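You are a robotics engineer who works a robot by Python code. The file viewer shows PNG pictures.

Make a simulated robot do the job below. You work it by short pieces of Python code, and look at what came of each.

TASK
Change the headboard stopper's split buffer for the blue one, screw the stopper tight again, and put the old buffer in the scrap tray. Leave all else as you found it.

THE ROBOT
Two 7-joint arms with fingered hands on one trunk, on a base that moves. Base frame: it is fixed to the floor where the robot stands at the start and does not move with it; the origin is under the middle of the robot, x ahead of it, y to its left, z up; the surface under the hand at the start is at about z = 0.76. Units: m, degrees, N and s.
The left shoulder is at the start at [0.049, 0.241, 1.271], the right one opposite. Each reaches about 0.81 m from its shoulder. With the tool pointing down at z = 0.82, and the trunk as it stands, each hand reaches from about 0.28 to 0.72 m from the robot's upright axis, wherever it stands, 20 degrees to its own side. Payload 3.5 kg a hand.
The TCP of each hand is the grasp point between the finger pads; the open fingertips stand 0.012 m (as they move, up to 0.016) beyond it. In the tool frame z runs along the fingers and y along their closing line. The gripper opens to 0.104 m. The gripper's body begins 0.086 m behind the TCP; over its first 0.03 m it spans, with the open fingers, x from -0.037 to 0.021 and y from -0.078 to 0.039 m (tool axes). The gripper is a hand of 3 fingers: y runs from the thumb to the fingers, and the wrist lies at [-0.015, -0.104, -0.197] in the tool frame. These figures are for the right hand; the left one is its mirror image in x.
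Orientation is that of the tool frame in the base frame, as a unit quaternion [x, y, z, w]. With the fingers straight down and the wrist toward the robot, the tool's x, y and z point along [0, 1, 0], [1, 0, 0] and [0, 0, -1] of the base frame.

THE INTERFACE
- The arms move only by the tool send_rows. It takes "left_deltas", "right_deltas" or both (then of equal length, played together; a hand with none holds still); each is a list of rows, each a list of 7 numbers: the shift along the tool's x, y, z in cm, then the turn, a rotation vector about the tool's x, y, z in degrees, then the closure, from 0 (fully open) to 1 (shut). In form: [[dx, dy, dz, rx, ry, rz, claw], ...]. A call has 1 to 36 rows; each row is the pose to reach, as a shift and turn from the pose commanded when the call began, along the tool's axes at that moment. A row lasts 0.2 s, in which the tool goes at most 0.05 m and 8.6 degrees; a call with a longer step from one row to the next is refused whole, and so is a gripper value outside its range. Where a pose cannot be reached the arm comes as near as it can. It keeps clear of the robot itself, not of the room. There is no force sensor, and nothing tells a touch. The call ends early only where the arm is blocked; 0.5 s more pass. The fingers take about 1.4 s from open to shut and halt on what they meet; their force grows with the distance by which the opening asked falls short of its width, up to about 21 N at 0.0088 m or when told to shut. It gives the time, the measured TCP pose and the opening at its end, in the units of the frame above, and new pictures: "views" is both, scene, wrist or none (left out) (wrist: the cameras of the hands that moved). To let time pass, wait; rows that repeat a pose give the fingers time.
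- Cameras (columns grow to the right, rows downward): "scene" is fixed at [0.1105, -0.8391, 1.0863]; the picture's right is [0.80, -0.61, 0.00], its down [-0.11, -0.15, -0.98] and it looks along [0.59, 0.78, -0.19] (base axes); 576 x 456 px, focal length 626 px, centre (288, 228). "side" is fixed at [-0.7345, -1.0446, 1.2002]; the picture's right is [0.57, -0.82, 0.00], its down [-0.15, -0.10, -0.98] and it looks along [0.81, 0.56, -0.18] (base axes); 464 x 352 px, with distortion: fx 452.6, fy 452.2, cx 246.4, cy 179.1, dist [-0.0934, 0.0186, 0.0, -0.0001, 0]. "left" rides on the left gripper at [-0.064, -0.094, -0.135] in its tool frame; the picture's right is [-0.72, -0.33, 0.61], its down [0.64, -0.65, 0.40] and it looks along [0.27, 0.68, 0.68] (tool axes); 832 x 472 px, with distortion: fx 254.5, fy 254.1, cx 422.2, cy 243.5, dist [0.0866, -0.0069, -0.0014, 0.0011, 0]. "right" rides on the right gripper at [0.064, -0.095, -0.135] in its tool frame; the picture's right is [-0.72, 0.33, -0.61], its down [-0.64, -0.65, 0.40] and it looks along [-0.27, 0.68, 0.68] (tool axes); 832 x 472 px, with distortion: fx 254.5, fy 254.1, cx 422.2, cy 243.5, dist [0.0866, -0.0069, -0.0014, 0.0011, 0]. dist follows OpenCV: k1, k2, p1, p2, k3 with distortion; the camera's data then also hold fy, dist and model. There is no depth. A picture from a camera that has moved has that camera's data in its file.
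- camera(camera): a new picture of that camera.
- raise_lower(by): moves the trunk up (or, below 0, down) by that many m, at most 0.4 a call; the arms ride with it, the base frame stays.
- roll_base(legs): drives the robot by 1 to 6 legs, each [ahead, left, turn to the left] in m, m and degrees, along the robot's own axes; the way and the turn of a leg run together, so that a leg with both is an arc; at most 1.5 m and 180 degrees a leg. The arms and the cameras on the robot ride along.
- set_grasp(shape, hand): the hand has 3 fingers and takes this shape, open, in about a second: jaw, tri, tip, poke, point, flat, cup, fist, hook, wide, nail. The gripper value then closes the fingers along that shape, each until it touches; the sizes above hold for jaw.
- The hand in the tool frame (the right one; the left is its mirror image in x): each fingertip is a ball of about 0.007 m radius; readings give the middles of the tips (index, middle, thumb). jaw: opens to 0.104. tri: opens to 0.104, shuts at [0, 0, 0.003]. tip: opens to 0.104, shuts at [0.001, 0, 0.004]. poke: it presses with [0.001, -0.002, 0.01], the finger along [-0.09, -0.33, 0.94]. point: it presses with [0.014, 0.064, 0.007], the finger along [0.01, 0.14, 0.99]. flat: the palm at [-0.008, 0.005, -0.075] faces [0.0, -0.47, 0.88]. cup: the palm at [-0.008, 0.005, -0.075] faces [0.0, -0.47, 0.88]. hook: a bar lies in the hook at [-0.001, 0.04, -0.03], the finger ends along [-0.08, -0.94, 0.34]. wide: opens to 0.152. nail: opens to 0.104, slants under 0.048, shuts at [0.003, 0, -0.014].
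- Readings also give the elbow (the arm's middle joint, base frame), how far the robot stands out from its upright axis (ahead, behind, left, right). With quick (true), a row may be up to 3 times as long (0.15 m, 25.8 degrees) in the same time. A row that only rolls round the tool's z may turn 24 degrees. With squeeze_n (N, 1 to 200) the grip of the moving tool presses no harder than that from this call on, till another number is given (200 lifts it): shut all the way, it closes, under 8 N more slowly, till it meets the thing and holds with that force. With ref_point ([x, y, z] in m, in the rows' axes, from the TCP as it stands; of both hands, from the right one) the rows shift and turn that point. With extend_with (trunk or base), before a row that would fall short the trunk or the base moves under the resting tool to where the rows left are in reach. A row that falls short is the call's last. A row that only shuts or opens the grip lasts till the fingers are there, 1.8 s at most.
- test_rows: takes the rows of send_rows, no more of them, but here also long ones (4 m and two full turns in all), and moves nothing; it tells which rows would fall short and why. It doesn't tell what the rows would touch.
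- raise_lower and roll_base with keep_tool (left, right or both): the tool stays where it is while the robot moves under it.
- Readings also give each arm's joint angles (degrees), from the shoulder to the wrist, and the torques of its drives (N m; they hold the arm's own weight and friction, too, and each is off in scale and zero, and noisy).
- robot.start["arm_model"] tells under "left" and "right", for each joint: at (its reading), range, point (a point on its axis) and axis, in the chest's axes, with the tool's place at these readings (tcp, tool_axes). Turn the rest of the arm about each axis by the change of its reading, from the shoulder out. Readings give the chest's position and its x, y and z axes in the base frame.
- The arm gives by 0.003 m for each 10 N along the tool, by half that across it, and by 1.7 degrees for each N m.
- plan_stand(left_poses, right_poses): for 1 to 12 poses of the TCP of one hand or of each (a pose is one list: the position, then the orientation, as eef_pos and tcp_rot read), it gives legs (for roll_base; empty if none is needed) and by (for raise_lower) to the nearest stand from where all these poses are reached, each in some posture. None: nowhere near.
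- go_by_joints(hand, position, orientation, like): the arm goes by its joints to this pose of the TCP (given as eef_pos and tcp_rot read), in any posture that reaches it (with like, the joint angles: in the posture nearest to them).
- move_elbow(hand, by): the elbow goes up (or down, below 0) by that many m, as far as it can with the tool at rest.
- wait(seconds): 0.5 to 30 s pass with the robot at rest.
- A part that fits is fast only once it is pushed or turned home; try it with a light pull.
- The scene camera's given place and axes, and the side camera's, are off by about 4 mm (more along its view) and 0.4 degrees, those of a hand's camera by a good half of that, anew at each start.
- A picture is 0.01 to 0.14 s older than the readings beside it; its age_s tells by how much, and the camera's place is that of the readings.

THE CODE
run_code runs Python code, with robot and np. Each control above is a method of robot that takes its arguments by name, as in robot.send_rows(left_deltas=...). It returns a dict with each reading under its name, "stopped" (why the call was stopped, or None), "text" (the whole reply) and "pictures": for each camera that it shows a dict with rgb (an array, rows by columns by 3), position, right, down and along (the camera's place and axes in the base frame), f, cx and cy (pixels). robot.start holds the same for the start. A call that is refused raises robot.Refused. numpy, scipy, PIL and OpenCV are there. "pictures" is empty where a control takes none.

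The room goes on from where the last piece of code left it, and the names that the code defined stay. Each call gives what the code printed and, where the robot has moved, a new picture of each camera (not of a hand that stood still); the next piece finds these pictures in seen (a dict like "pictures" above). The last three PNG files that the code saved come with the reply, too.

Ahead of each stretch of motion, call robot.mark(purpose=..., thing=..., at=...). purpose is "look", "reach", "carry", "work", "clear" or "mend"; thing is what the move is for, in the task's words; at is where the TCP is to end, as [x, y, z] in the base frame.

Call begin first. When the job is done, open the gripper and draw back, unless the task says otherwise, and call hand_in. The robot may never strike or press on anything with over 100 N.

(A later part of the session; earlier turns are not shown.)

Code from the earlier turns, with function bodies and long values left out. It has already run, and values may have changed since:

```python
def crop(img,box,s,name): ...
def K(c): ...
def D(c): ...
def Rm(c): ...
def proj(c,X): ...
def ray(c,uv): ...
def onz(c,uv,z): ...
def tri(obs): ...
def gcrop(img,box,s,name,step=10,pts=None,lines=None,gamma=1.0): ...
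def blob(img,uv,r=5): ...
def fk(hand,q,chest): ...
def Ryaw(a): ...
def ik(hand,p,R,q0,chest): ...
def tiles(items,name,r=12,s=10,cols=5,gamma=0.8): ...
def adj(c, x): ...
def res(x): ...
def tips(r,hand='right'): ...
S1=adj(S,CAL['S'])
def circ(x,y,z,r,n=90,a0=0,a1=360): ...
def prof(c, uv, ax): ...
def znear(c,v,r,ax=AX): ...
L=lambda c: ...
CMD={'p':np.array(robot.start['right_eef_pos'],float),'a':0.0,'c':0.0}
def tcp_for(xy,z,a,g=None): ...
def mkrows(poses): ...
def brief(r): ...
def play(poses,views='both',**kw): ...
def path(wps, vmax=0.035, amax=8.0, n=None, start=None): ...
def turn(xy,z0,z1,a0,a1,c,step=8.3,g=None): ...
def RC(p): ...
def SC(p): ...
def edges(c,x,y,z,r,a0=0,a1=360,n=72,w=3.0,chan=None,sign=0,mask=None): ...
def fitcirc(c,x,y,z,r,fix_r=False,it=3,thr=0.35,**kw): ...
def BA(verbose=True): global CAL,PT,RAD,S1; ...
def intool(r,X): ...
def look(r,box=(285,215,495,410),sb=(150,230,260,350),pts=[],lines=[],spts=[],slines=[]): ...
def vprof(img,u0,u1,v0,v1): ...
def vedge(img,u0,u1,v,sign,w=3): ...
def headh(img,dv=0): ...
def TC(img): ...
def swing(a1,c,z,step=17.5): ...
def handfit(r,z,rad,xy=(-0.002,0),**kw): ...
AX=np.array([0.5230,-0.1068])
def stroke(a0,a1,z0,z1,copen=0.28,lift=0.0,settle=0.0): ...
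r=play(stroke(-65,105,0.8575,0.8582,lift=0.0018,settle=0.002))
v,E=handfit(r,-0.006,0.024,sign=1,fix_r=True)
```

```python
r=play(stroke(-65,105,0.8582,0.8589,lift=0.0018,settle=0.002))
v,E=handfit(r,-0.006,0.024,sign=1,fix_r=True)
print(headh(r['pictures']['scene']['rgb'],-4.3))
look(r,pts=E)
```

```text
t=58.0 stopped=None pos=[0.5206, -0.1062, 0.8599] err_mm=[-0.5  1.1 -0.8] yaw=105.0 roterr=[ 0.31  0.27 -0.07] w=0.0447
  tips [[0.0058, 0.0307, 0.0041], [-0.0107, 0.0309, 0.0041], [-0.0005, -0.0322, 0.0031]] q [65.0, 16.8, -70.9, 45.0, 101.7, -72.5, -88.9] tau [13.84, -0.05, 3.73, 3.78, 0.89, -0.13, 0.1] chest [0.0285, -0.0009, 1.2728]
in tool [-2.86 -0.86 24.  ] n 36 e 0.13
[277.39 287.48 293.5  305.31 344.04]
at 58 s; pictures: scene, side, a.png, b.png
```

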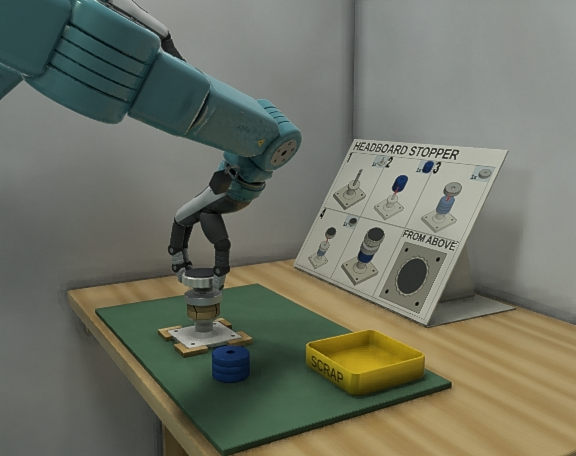

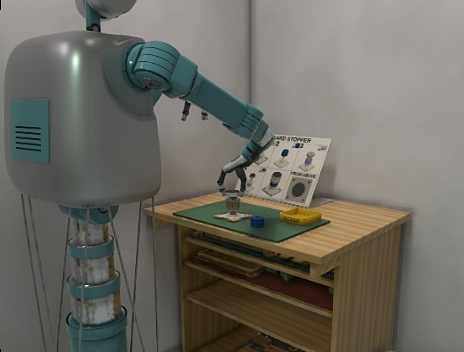

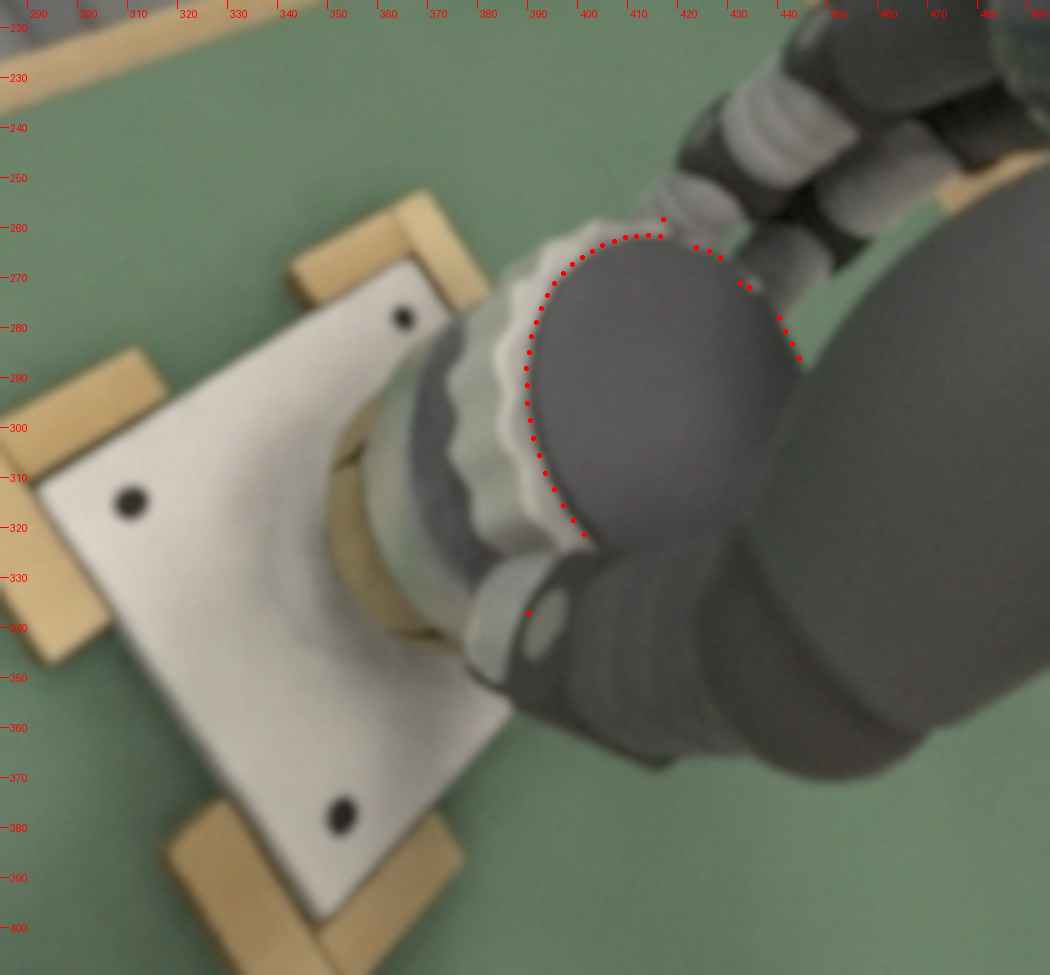

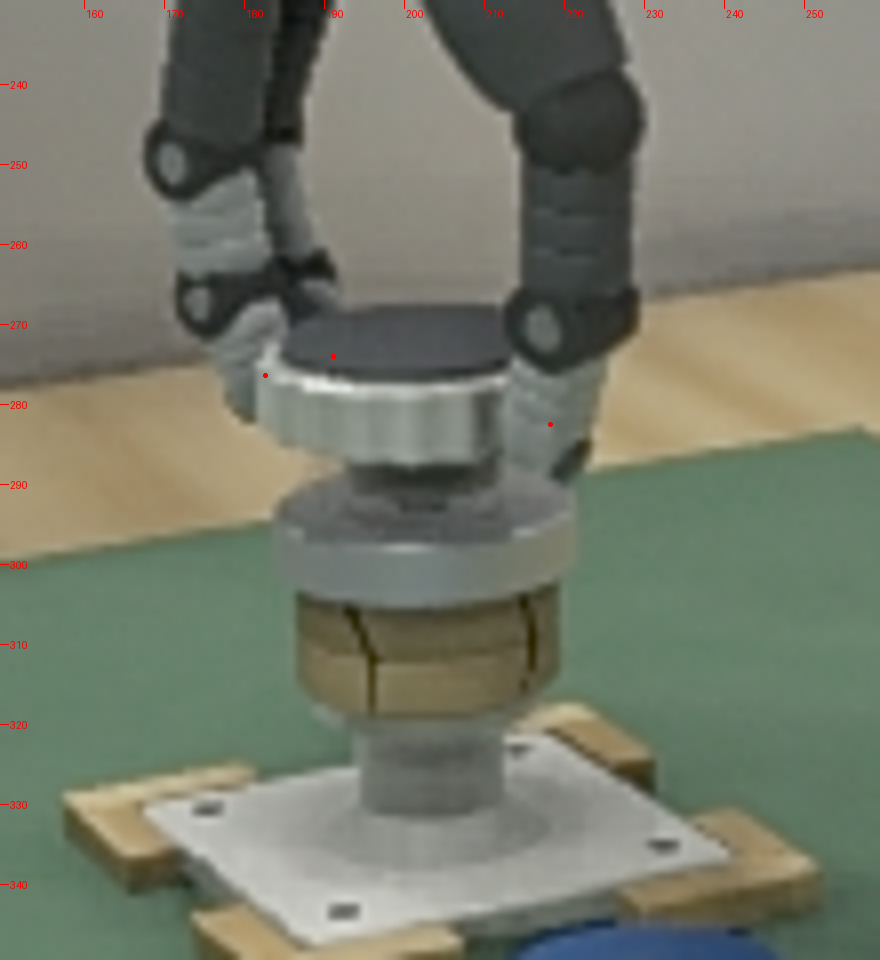

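```python
r=play(stroke(-65,105,0.8589,0.8596,lift=0.0018,settle=0.002))
v,E=handfit(r,-0.006,0.024,sign=1,fix_r=True)
print(headh(r['pictures']['scene']['rgb'],-4.8))
look(r,pts=E)
```

```text
t=67.7 stopped=None pos=[0.5211, -0.1065, 0.8603] err_mm=[ 0.   0.8 -1.1] yaw=105.0 roterr=[0.1  0.13 0.06] w=0.0443
  tips [[0.0058, 0.0307, 0.0041], [-0.0107, 0.0309, 0.0041], [-0.0005, -0.0322, 0.0031]] q [65.2, 16.8, -71.1, 45.2, 101.5, -72.5, -88.7] tau [13.29, 0.92, 3.86, 3.11, 0.64, -0.04, 0.03] chest [0.0283, -0.0012, 1.2725]
in tool [-3.82 -1.36 24.  ] n 37 e 0.14
[277.07 286.88 293.5  305.38 344.16]
at 68 s; pictures: scene, side, a.png, b.png
```

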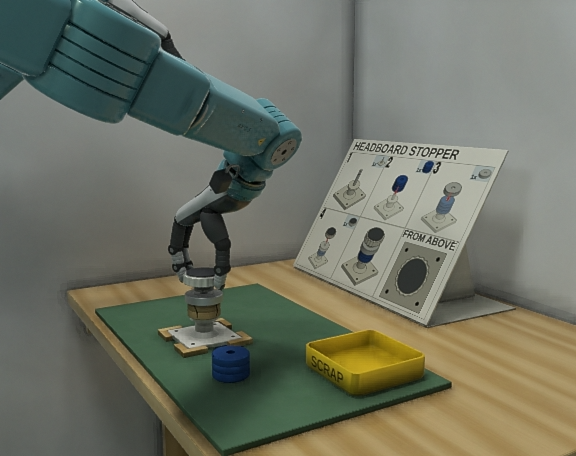

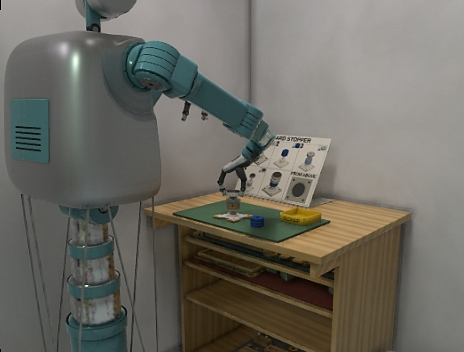

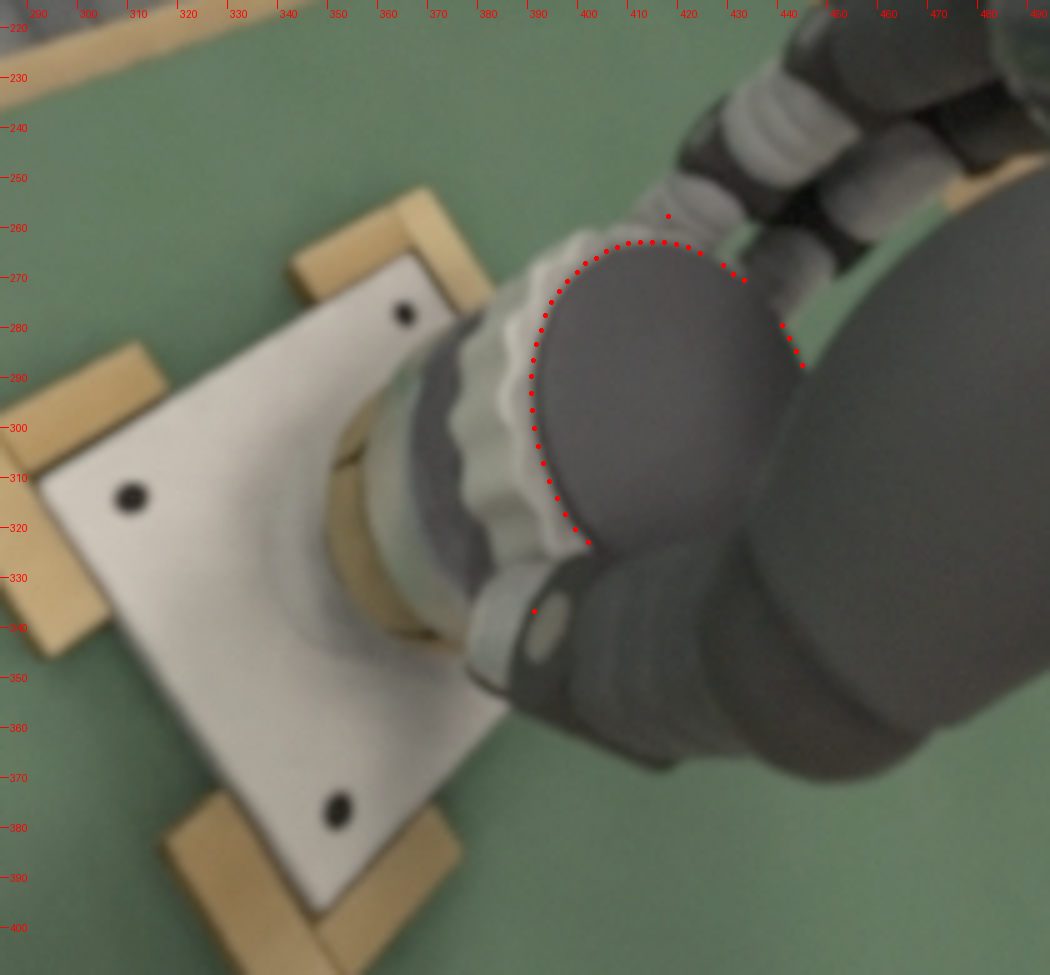

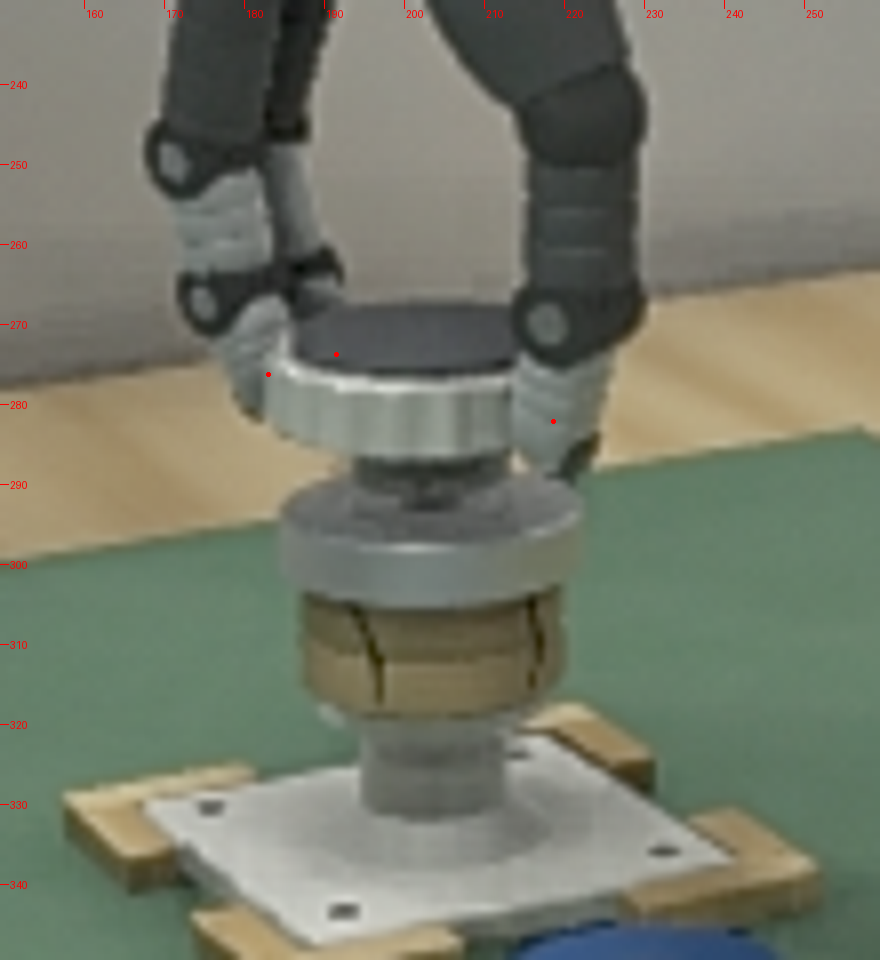

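```python
r=play(stroke(-65,105,0.8596,0.8603,lift=0.0018,settle=0.002))
v,E=handfit(r,-0.006,0.024,sign=1,fix_r=True)
print(headh(r['pictures']['scene']['rgb'],-5.3))
look(r,pts=E)
```

```text
t=77.1 stopped=None pos=[0.5211, -0.1074, 0.8613] err_mm=[ 0.  -0.1 -0.8] yaw=105.0 roterr=[0.45 0.06 0.06] w=0.0428
  tips [[0.0056, 0.0278, 0.0035], [-0.0107, 0.0283, 0.0044], [0.0003, -0.0333, 0.0027]] q [65.4, 16.7, -71.8, 44.4, 102.7, -72.4, -89.6] tau [14.18, 0.5, 3.76, 2.86, 0.58, -0.13, 0.09] chest [0.0285, 0.0001, 1.2733]
in tool [-3.3  -2.91 24.  ] n 35 e 0.19
[277.35 287.41 291.06 306.18 345.03]
at 77 s; pictures: scene, side, a.png, b.png
```

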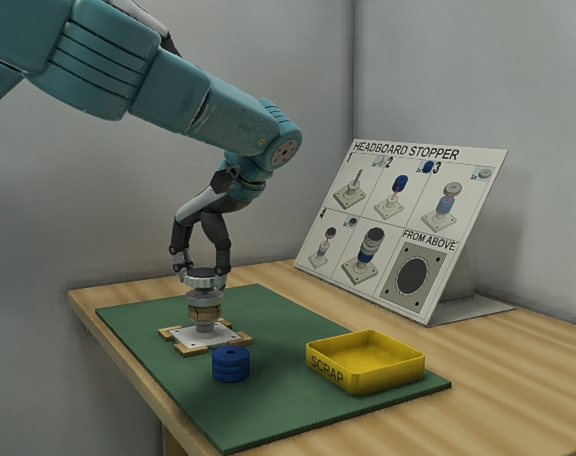

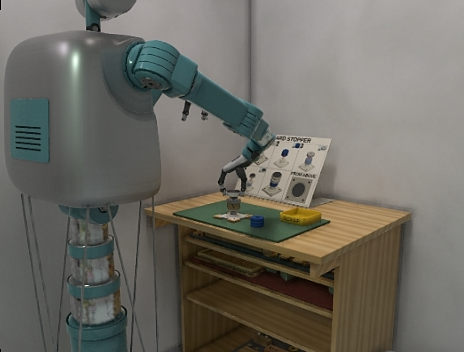

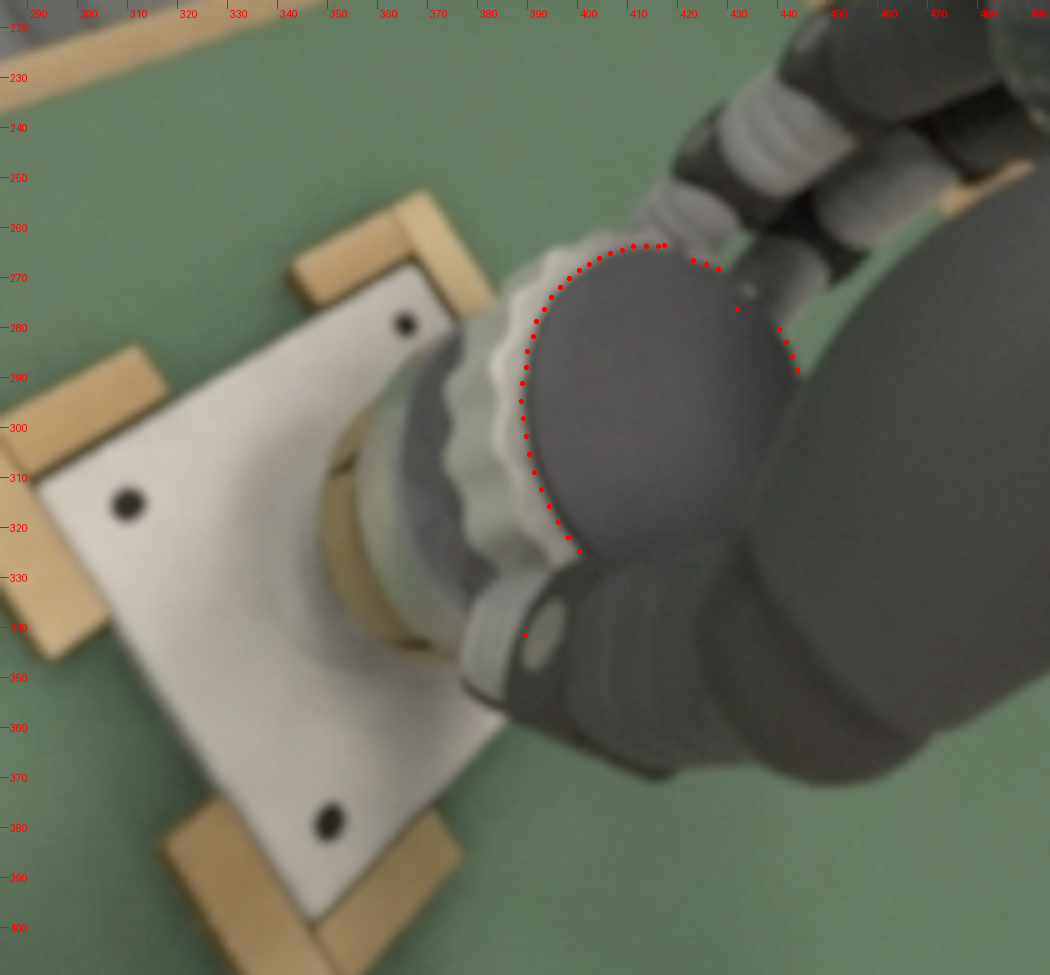

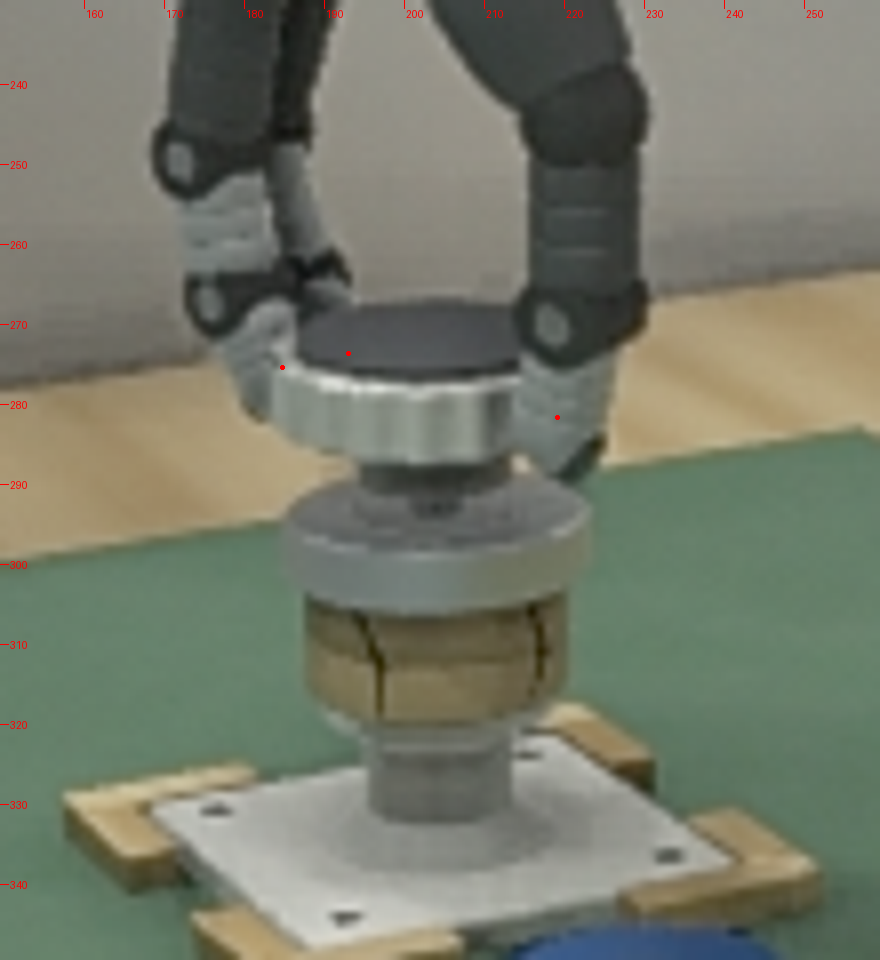

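```python
RH8=r
p=CMD['p']
r=play([(p+[0,0,0.0015],105,1.0),(p+[0,0,0.003],105,1.0)])
v,E=handfit(r,-0.006,0.024,sign=1,fix_r=True)
print(headh(r['pictures']['scene']['rgb'],-7))
look(r,pts=E)
```

```text
t=77.7 stopped=None pos=[0.5216, -0.1063, 0.8625] err_mm=[ 0.5  1.  -2.6] yaw=105.0 roterr=[ 0.34  0.04 -0.05] w=0.0428
  tips [[0.0056, 0.0278, 0.0035], [-0.0107, 0.0283, 0.0044], [0.0003, -0.0333, 0.0027]] q [65.5, 17.1, -71.8, 45.4, 102.5, -72.4, -88.7] tau [14.07, 1.18, 3.95, 3.38, 0.65, -0.07, 0.09] chest [0.0284, 0.0001, 1.2734]
in tool [-3.33 -2.94 24.  ] n 37 e 0.14
[275.42 285.43 288.71 304.33 343.44]
at 78 s; pictures: scene, side, a.png, b.png
```

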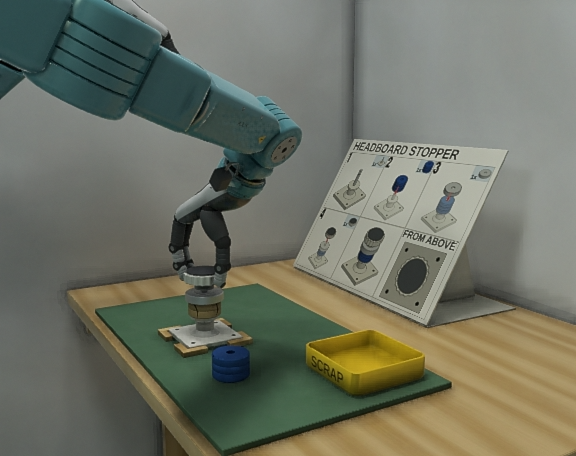

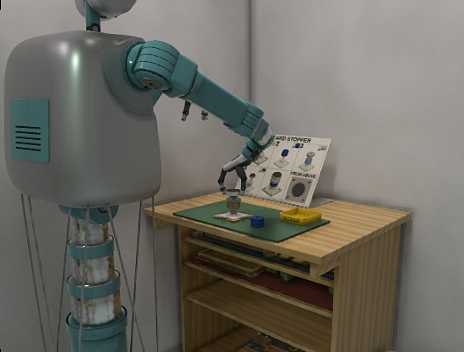

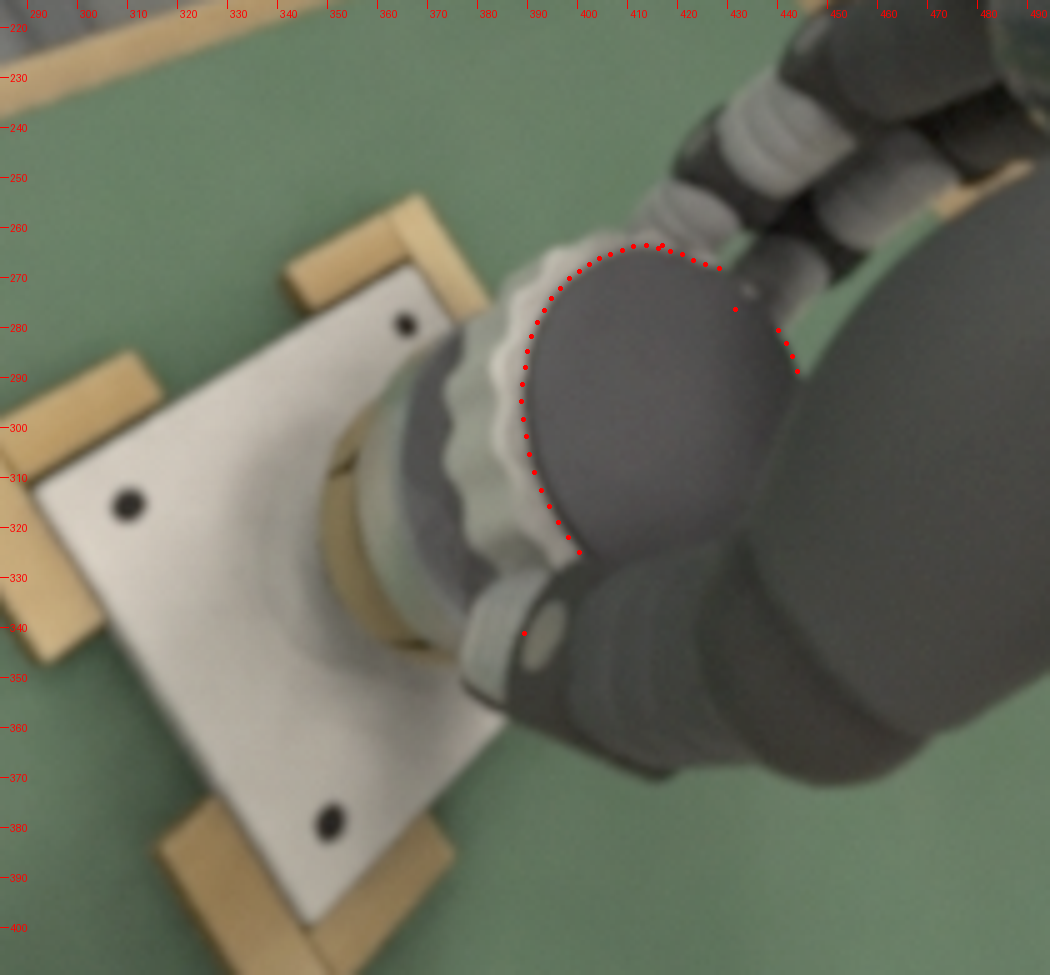

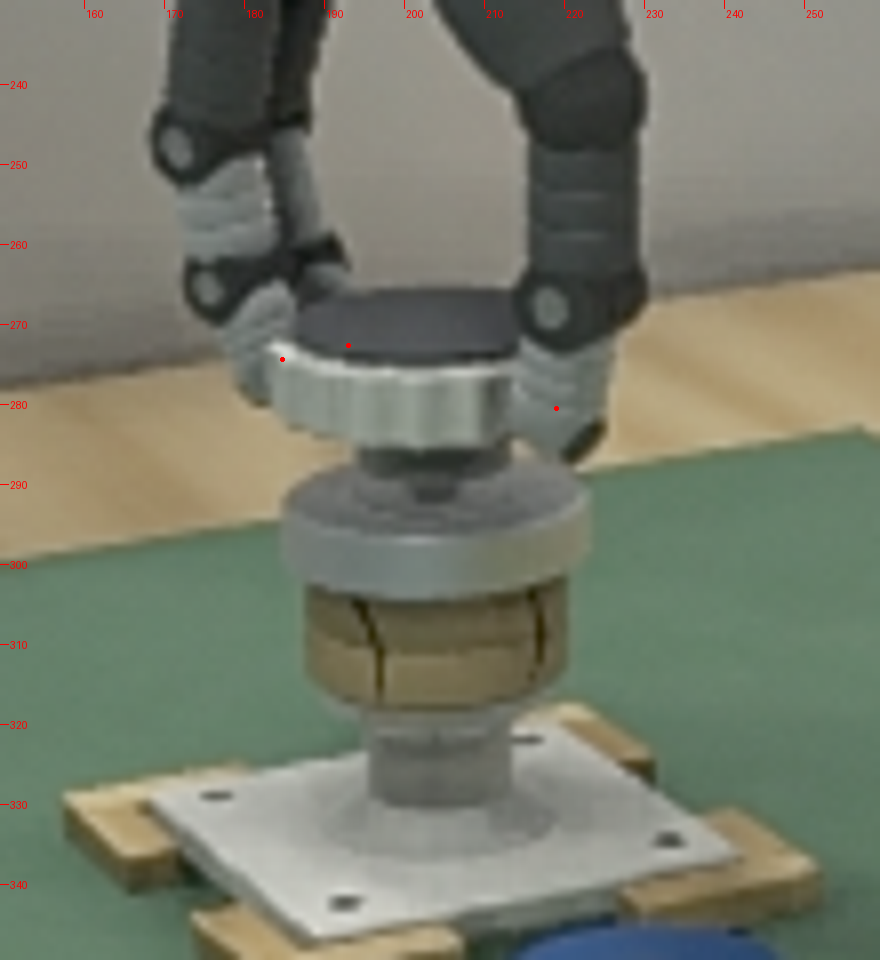

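```python
r=play(stroke(-65,105,0.8601,0.8608,lift=0.0022,settle=0.004))
v,E=handfit(r,-0.006,0.024,sign=1,fix_r=True)
print(headh(r['pictures']['scene']['rgb'],-6))
look(r,pts=E)
```

```text
t=87.2 stopped=None pos=[0.5196, -0.1059, 0.8616] err_mm=[-1.5  1.4 -1.4] yaw=105.0 roterr=[0.07 0.36 0.17] w=0.0454
  tips [[0.0054, 0.0311, 0.0039], [-0.0118, 0.0291, 0.0037], [0.0003, -0.0333, 0.0027]] q [66.2, 17.0, -73.5, 45.0, 103.8, -72.1, -89.0] tau [12.56, 1.32, 3.46, 3.01, 0.5, 0.02, 0.09] chest [0.0283, 0.0001, 1.2734]
in tool [-2.64 -1.86 24.  ] n 36 e 0.13
[275.61 285.58 288.74 306.75 345.25]
at 87 s; pictures: scene, side, a.png, b.png
```

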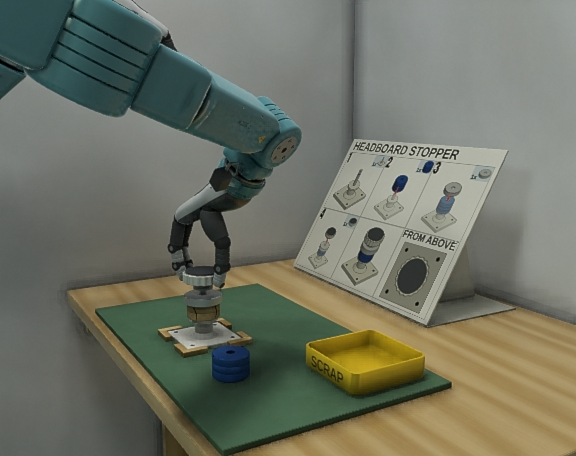

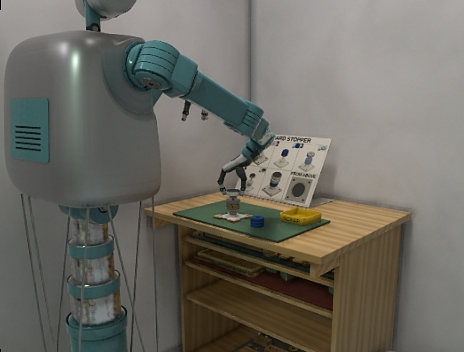

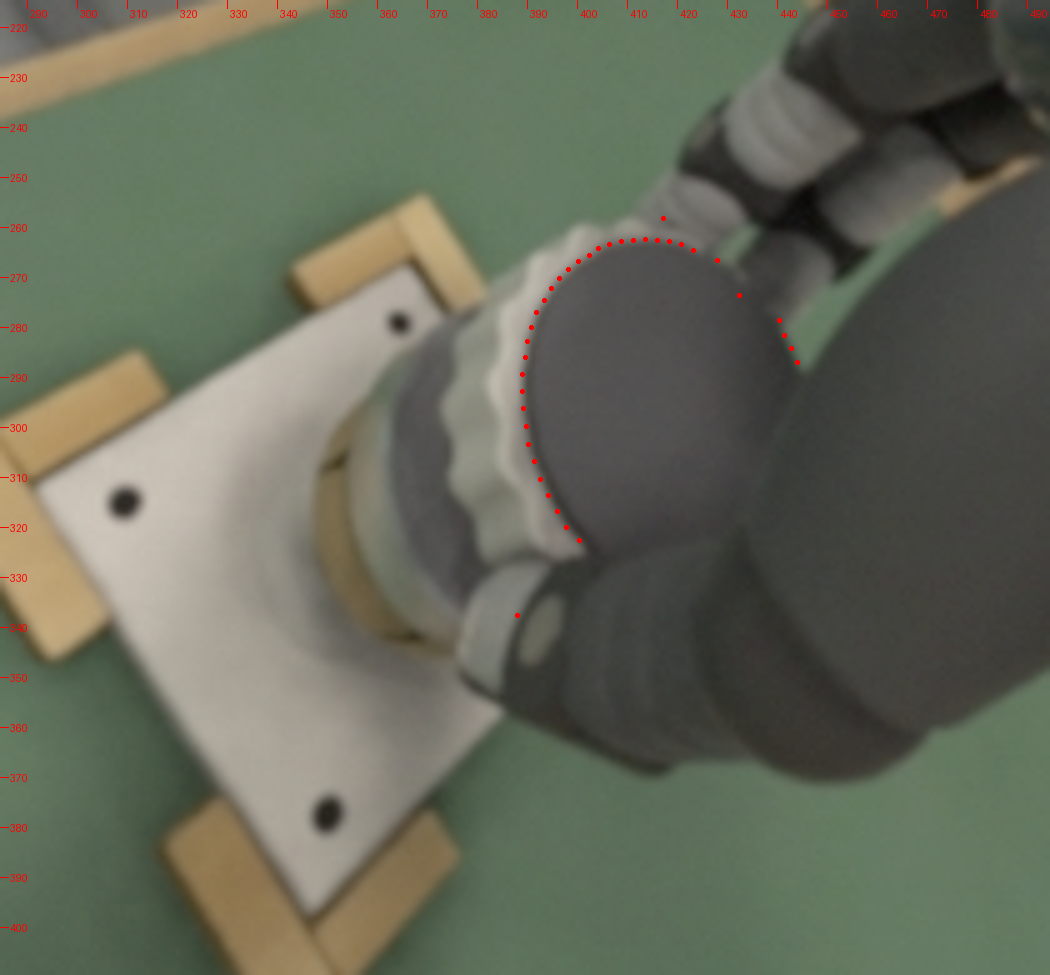

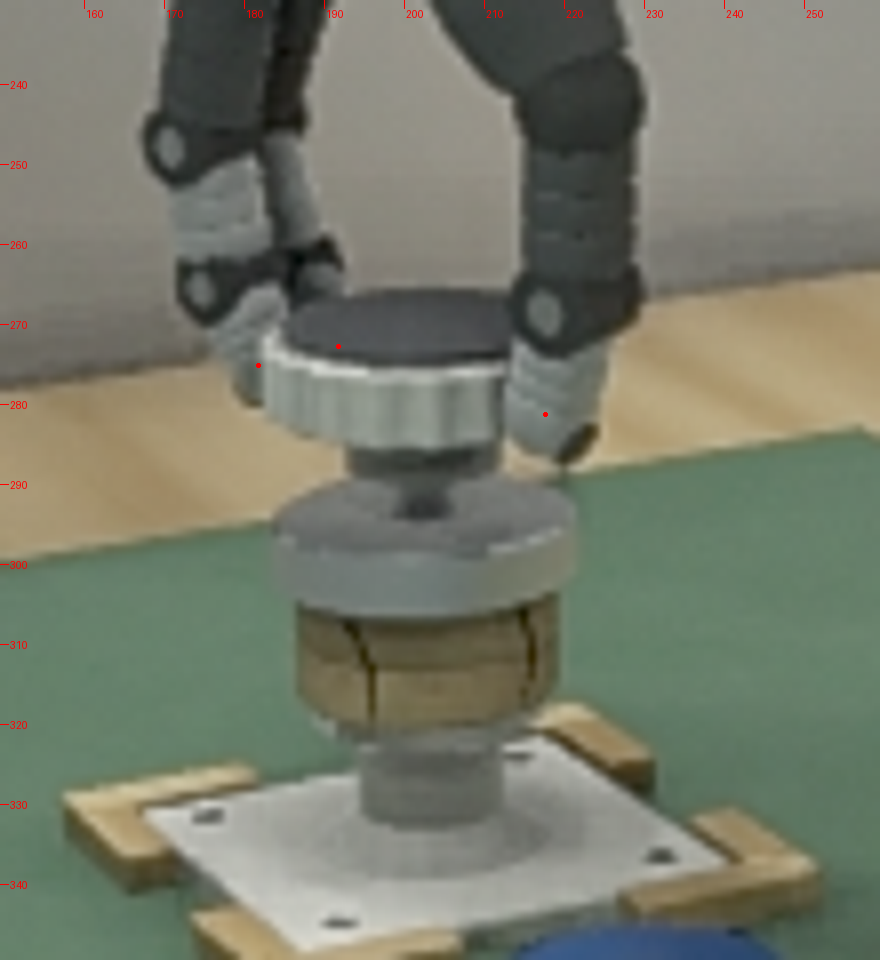

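```python
RHfree=r
HP=np.array([0.588,-0.208])
robot.mark(purpose='carry',thing="stopper's head",at=[float(x) for x in tcp_for(HP,0.787,50)])
p=CMD['p']
r=play([(p+[0,0,dz],105,1.0) for dz in (0.003,0.008,0.015,0.022)])
v,E=handfit(r,-0.006,0.024,sign=1,fix_r=True)
look(r,pts=E)
gcrop(r['pictures']['scene']['rgb'],(175,245,230,315),16,'c.png',gamma=0.7,step=5)
print([onz(S1,uv,0.7955) for uv in [(305,343),(370,329),(425,354),(355,374)]])
```

```text
t=88.4 stopped=None pos=[0.5207, -0.1076, 0.8844] err_mm=[-0.4 -0.3 -0.6] yaw=105.0 roterr=[0.   0.   0.06] w=0.0454
  tips [[0.0054, 0.0311, 0.0039], [-0.0118, 0.0291, 0.0037], [0.0003, -0.0333, 0.0027]] q [67.5, 19.2, -73.0, 49.9, 103.3, -73.0, -85.1] tau [13.06, 0.83, 4.04, 2.48, 0.64, -0.09, 0.04] chest [0.0283, 0.0001, 1.2734]
in tool [-2.64 -1.88 24.  ] n 36 e 0.13
[array([ 0.5826, -0.2582,  0.7955]), array([ 0.6848, -0.2711,  0.7955]), array([ 0.6757, -0.3743,  0.7955]), array([ 0.5679, -0.3656,  0.7955])]
at 88 s; pictures: scene, right, side, a.png, b.png, c.png
```

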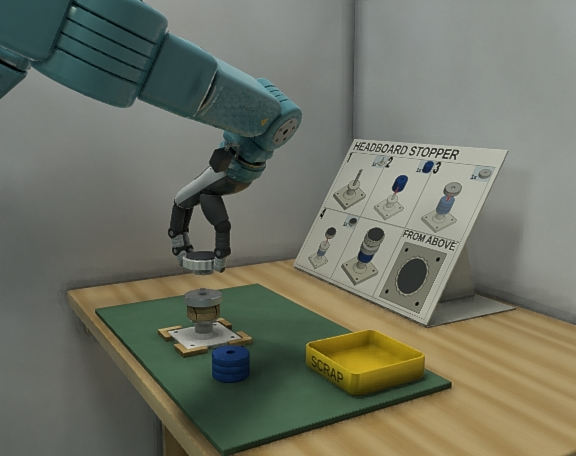

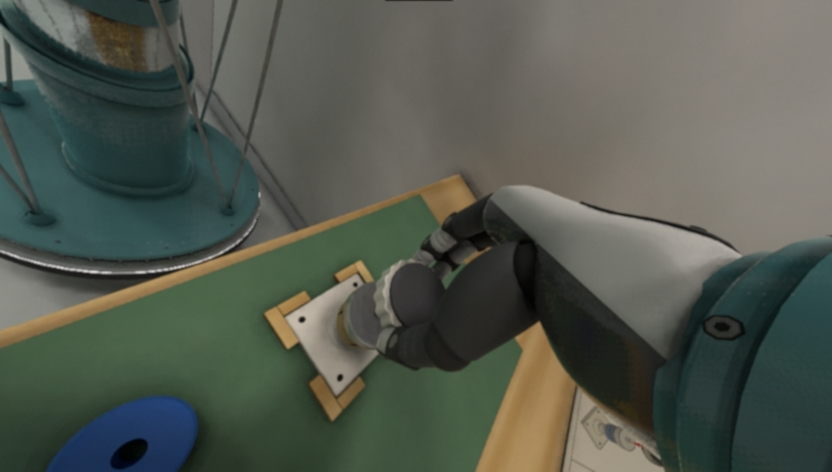

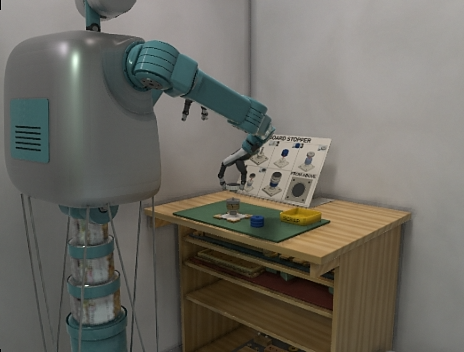

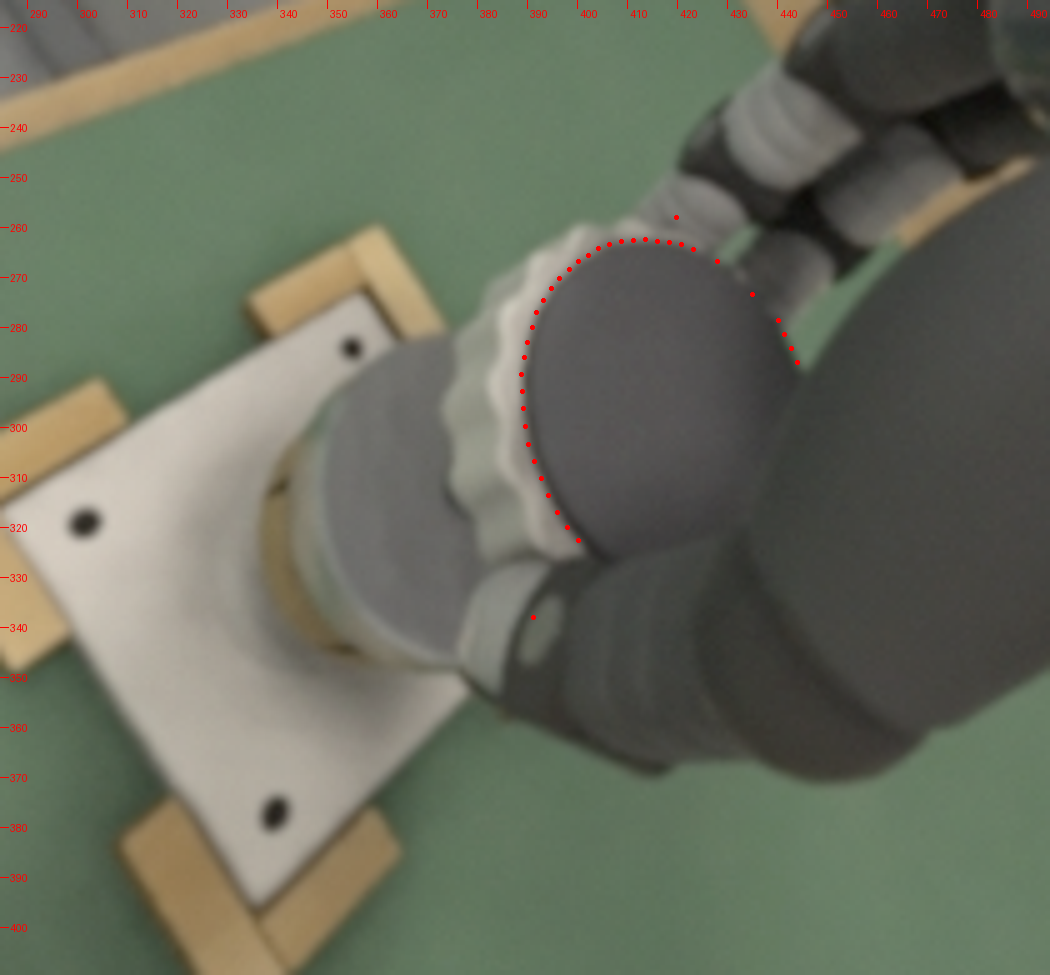

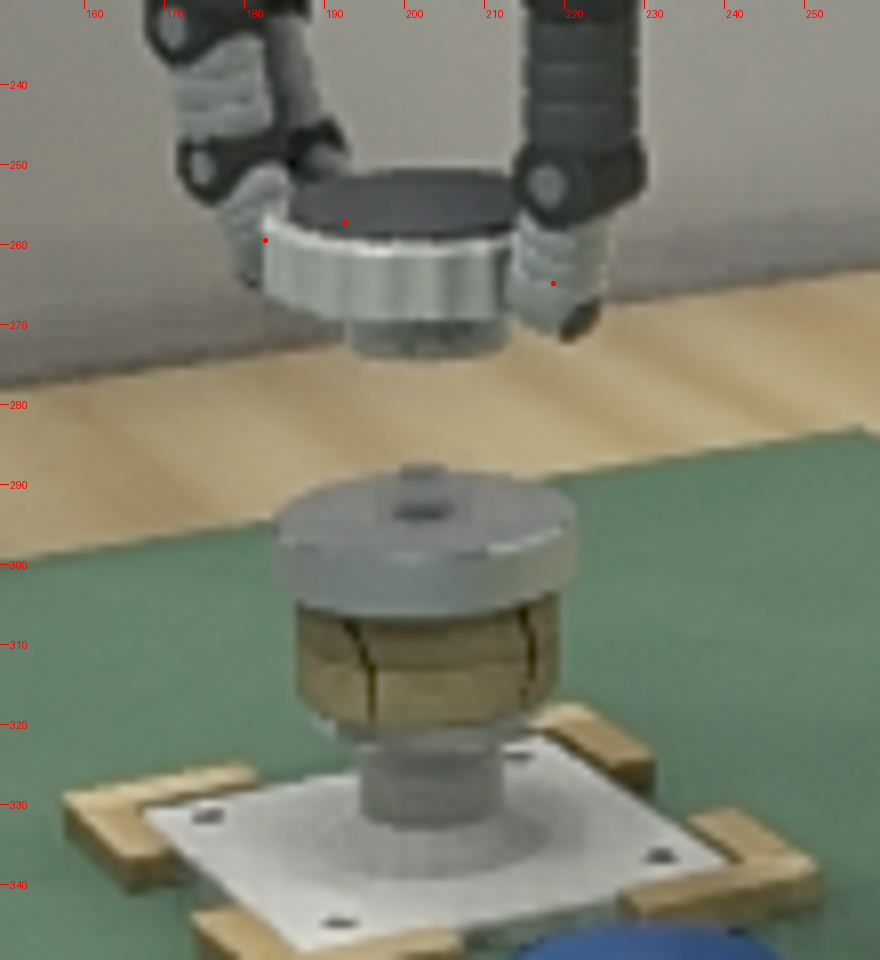

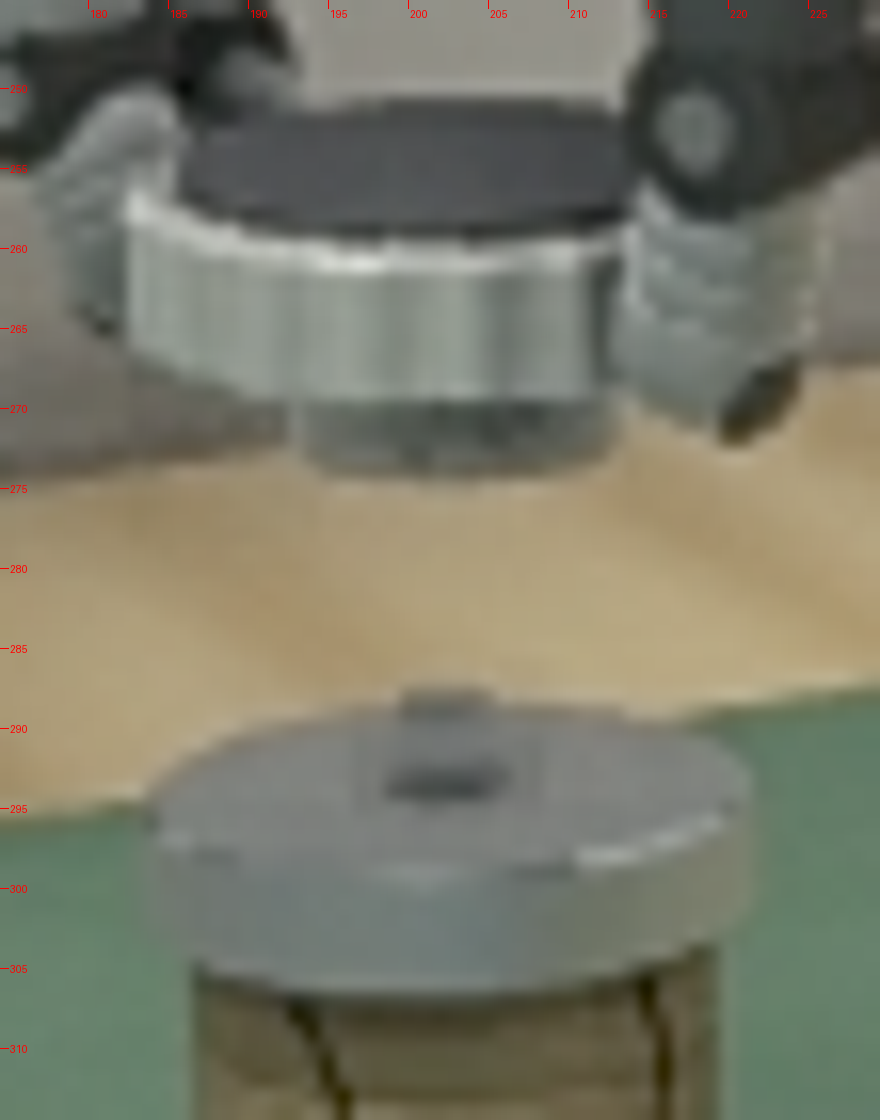

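```python
print('hub bottom z',znear(S1,274.2,0.0135),'rim bot',znear(S1,269.6,0.027),'washer top',znear(S1,298.5,.026),'washer bot',znear(S1,306.7,.026),'stud top',znear(S1,288.3,0))
HP=np.array([0.597,-0.202]); HA=35
hub=CMD['p'][2]-znear(S1,274.2,0.0135); print(hub)
zt=0.7678+hub
robot.mark(purpose='carry',thing="stopper's head",at=[float(x) for x in tcp_for(HP,zt,HA)])
ps=path([(np.array([0.565,-0.165,0.878]),68,1.0),(tcp_for(HP+[-0.002,0.002],0.825,HA+4),HA+4,1.0),(tcp_for(HP,zt+0.010,HA),HA,1.0)],vmax=0.025)
ps+=[(tcp_for(HP,zt+dz,HA),HA,1.0) for dz in (0.004,0.0)]
print(robot.test_rows(right_deltas=mkrows(ps))['text'])
r=play(ps)
v,E=handfit(r,-0.006,0.024,sign=1,fix_r=True)
look(r,sb=(245,275,345,375),pts=E)
```

```text
hub bottom z 0.8659 rim bot 0.8758999999999999 washer top 0.8353999999999999 washer bot 0.8238 stud top 0.8421
0.019100000000000006
every row is in reach
right fingertips at the last pose, as now bent (base frame): [[0.617, -0.178, 0.782], [0.627, -0.193, 0.782], [0.569, -0.219, 0.783]]
t=91.6 stopped=None pos=[0.5966, -0.2003, 0.7877] err_mm=[0.7 0.1 0.8] yaw=35.0 roterr=[ 0.11  0.2  -0.18] w=0.0449
  tips [[0.0061, 0.0294, 0.004], [-0.0118, 0.0291, 0.0037], [0.0003, -0.0333, 0.0027]] q [58.6, 26.5, -78.5, 49.0, 82.0, -29.5, -20.5] tau [12.14, 2.85, 3.27, 2.73, 0.14, 0.42, 0.11] chest [0.0284, 0.0001, 1.273]
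in tool [-2.6  -2.16 24.  ] n 31 e 0.08
at 92 s; pictures: scene, right, side, a.png, b.png
```

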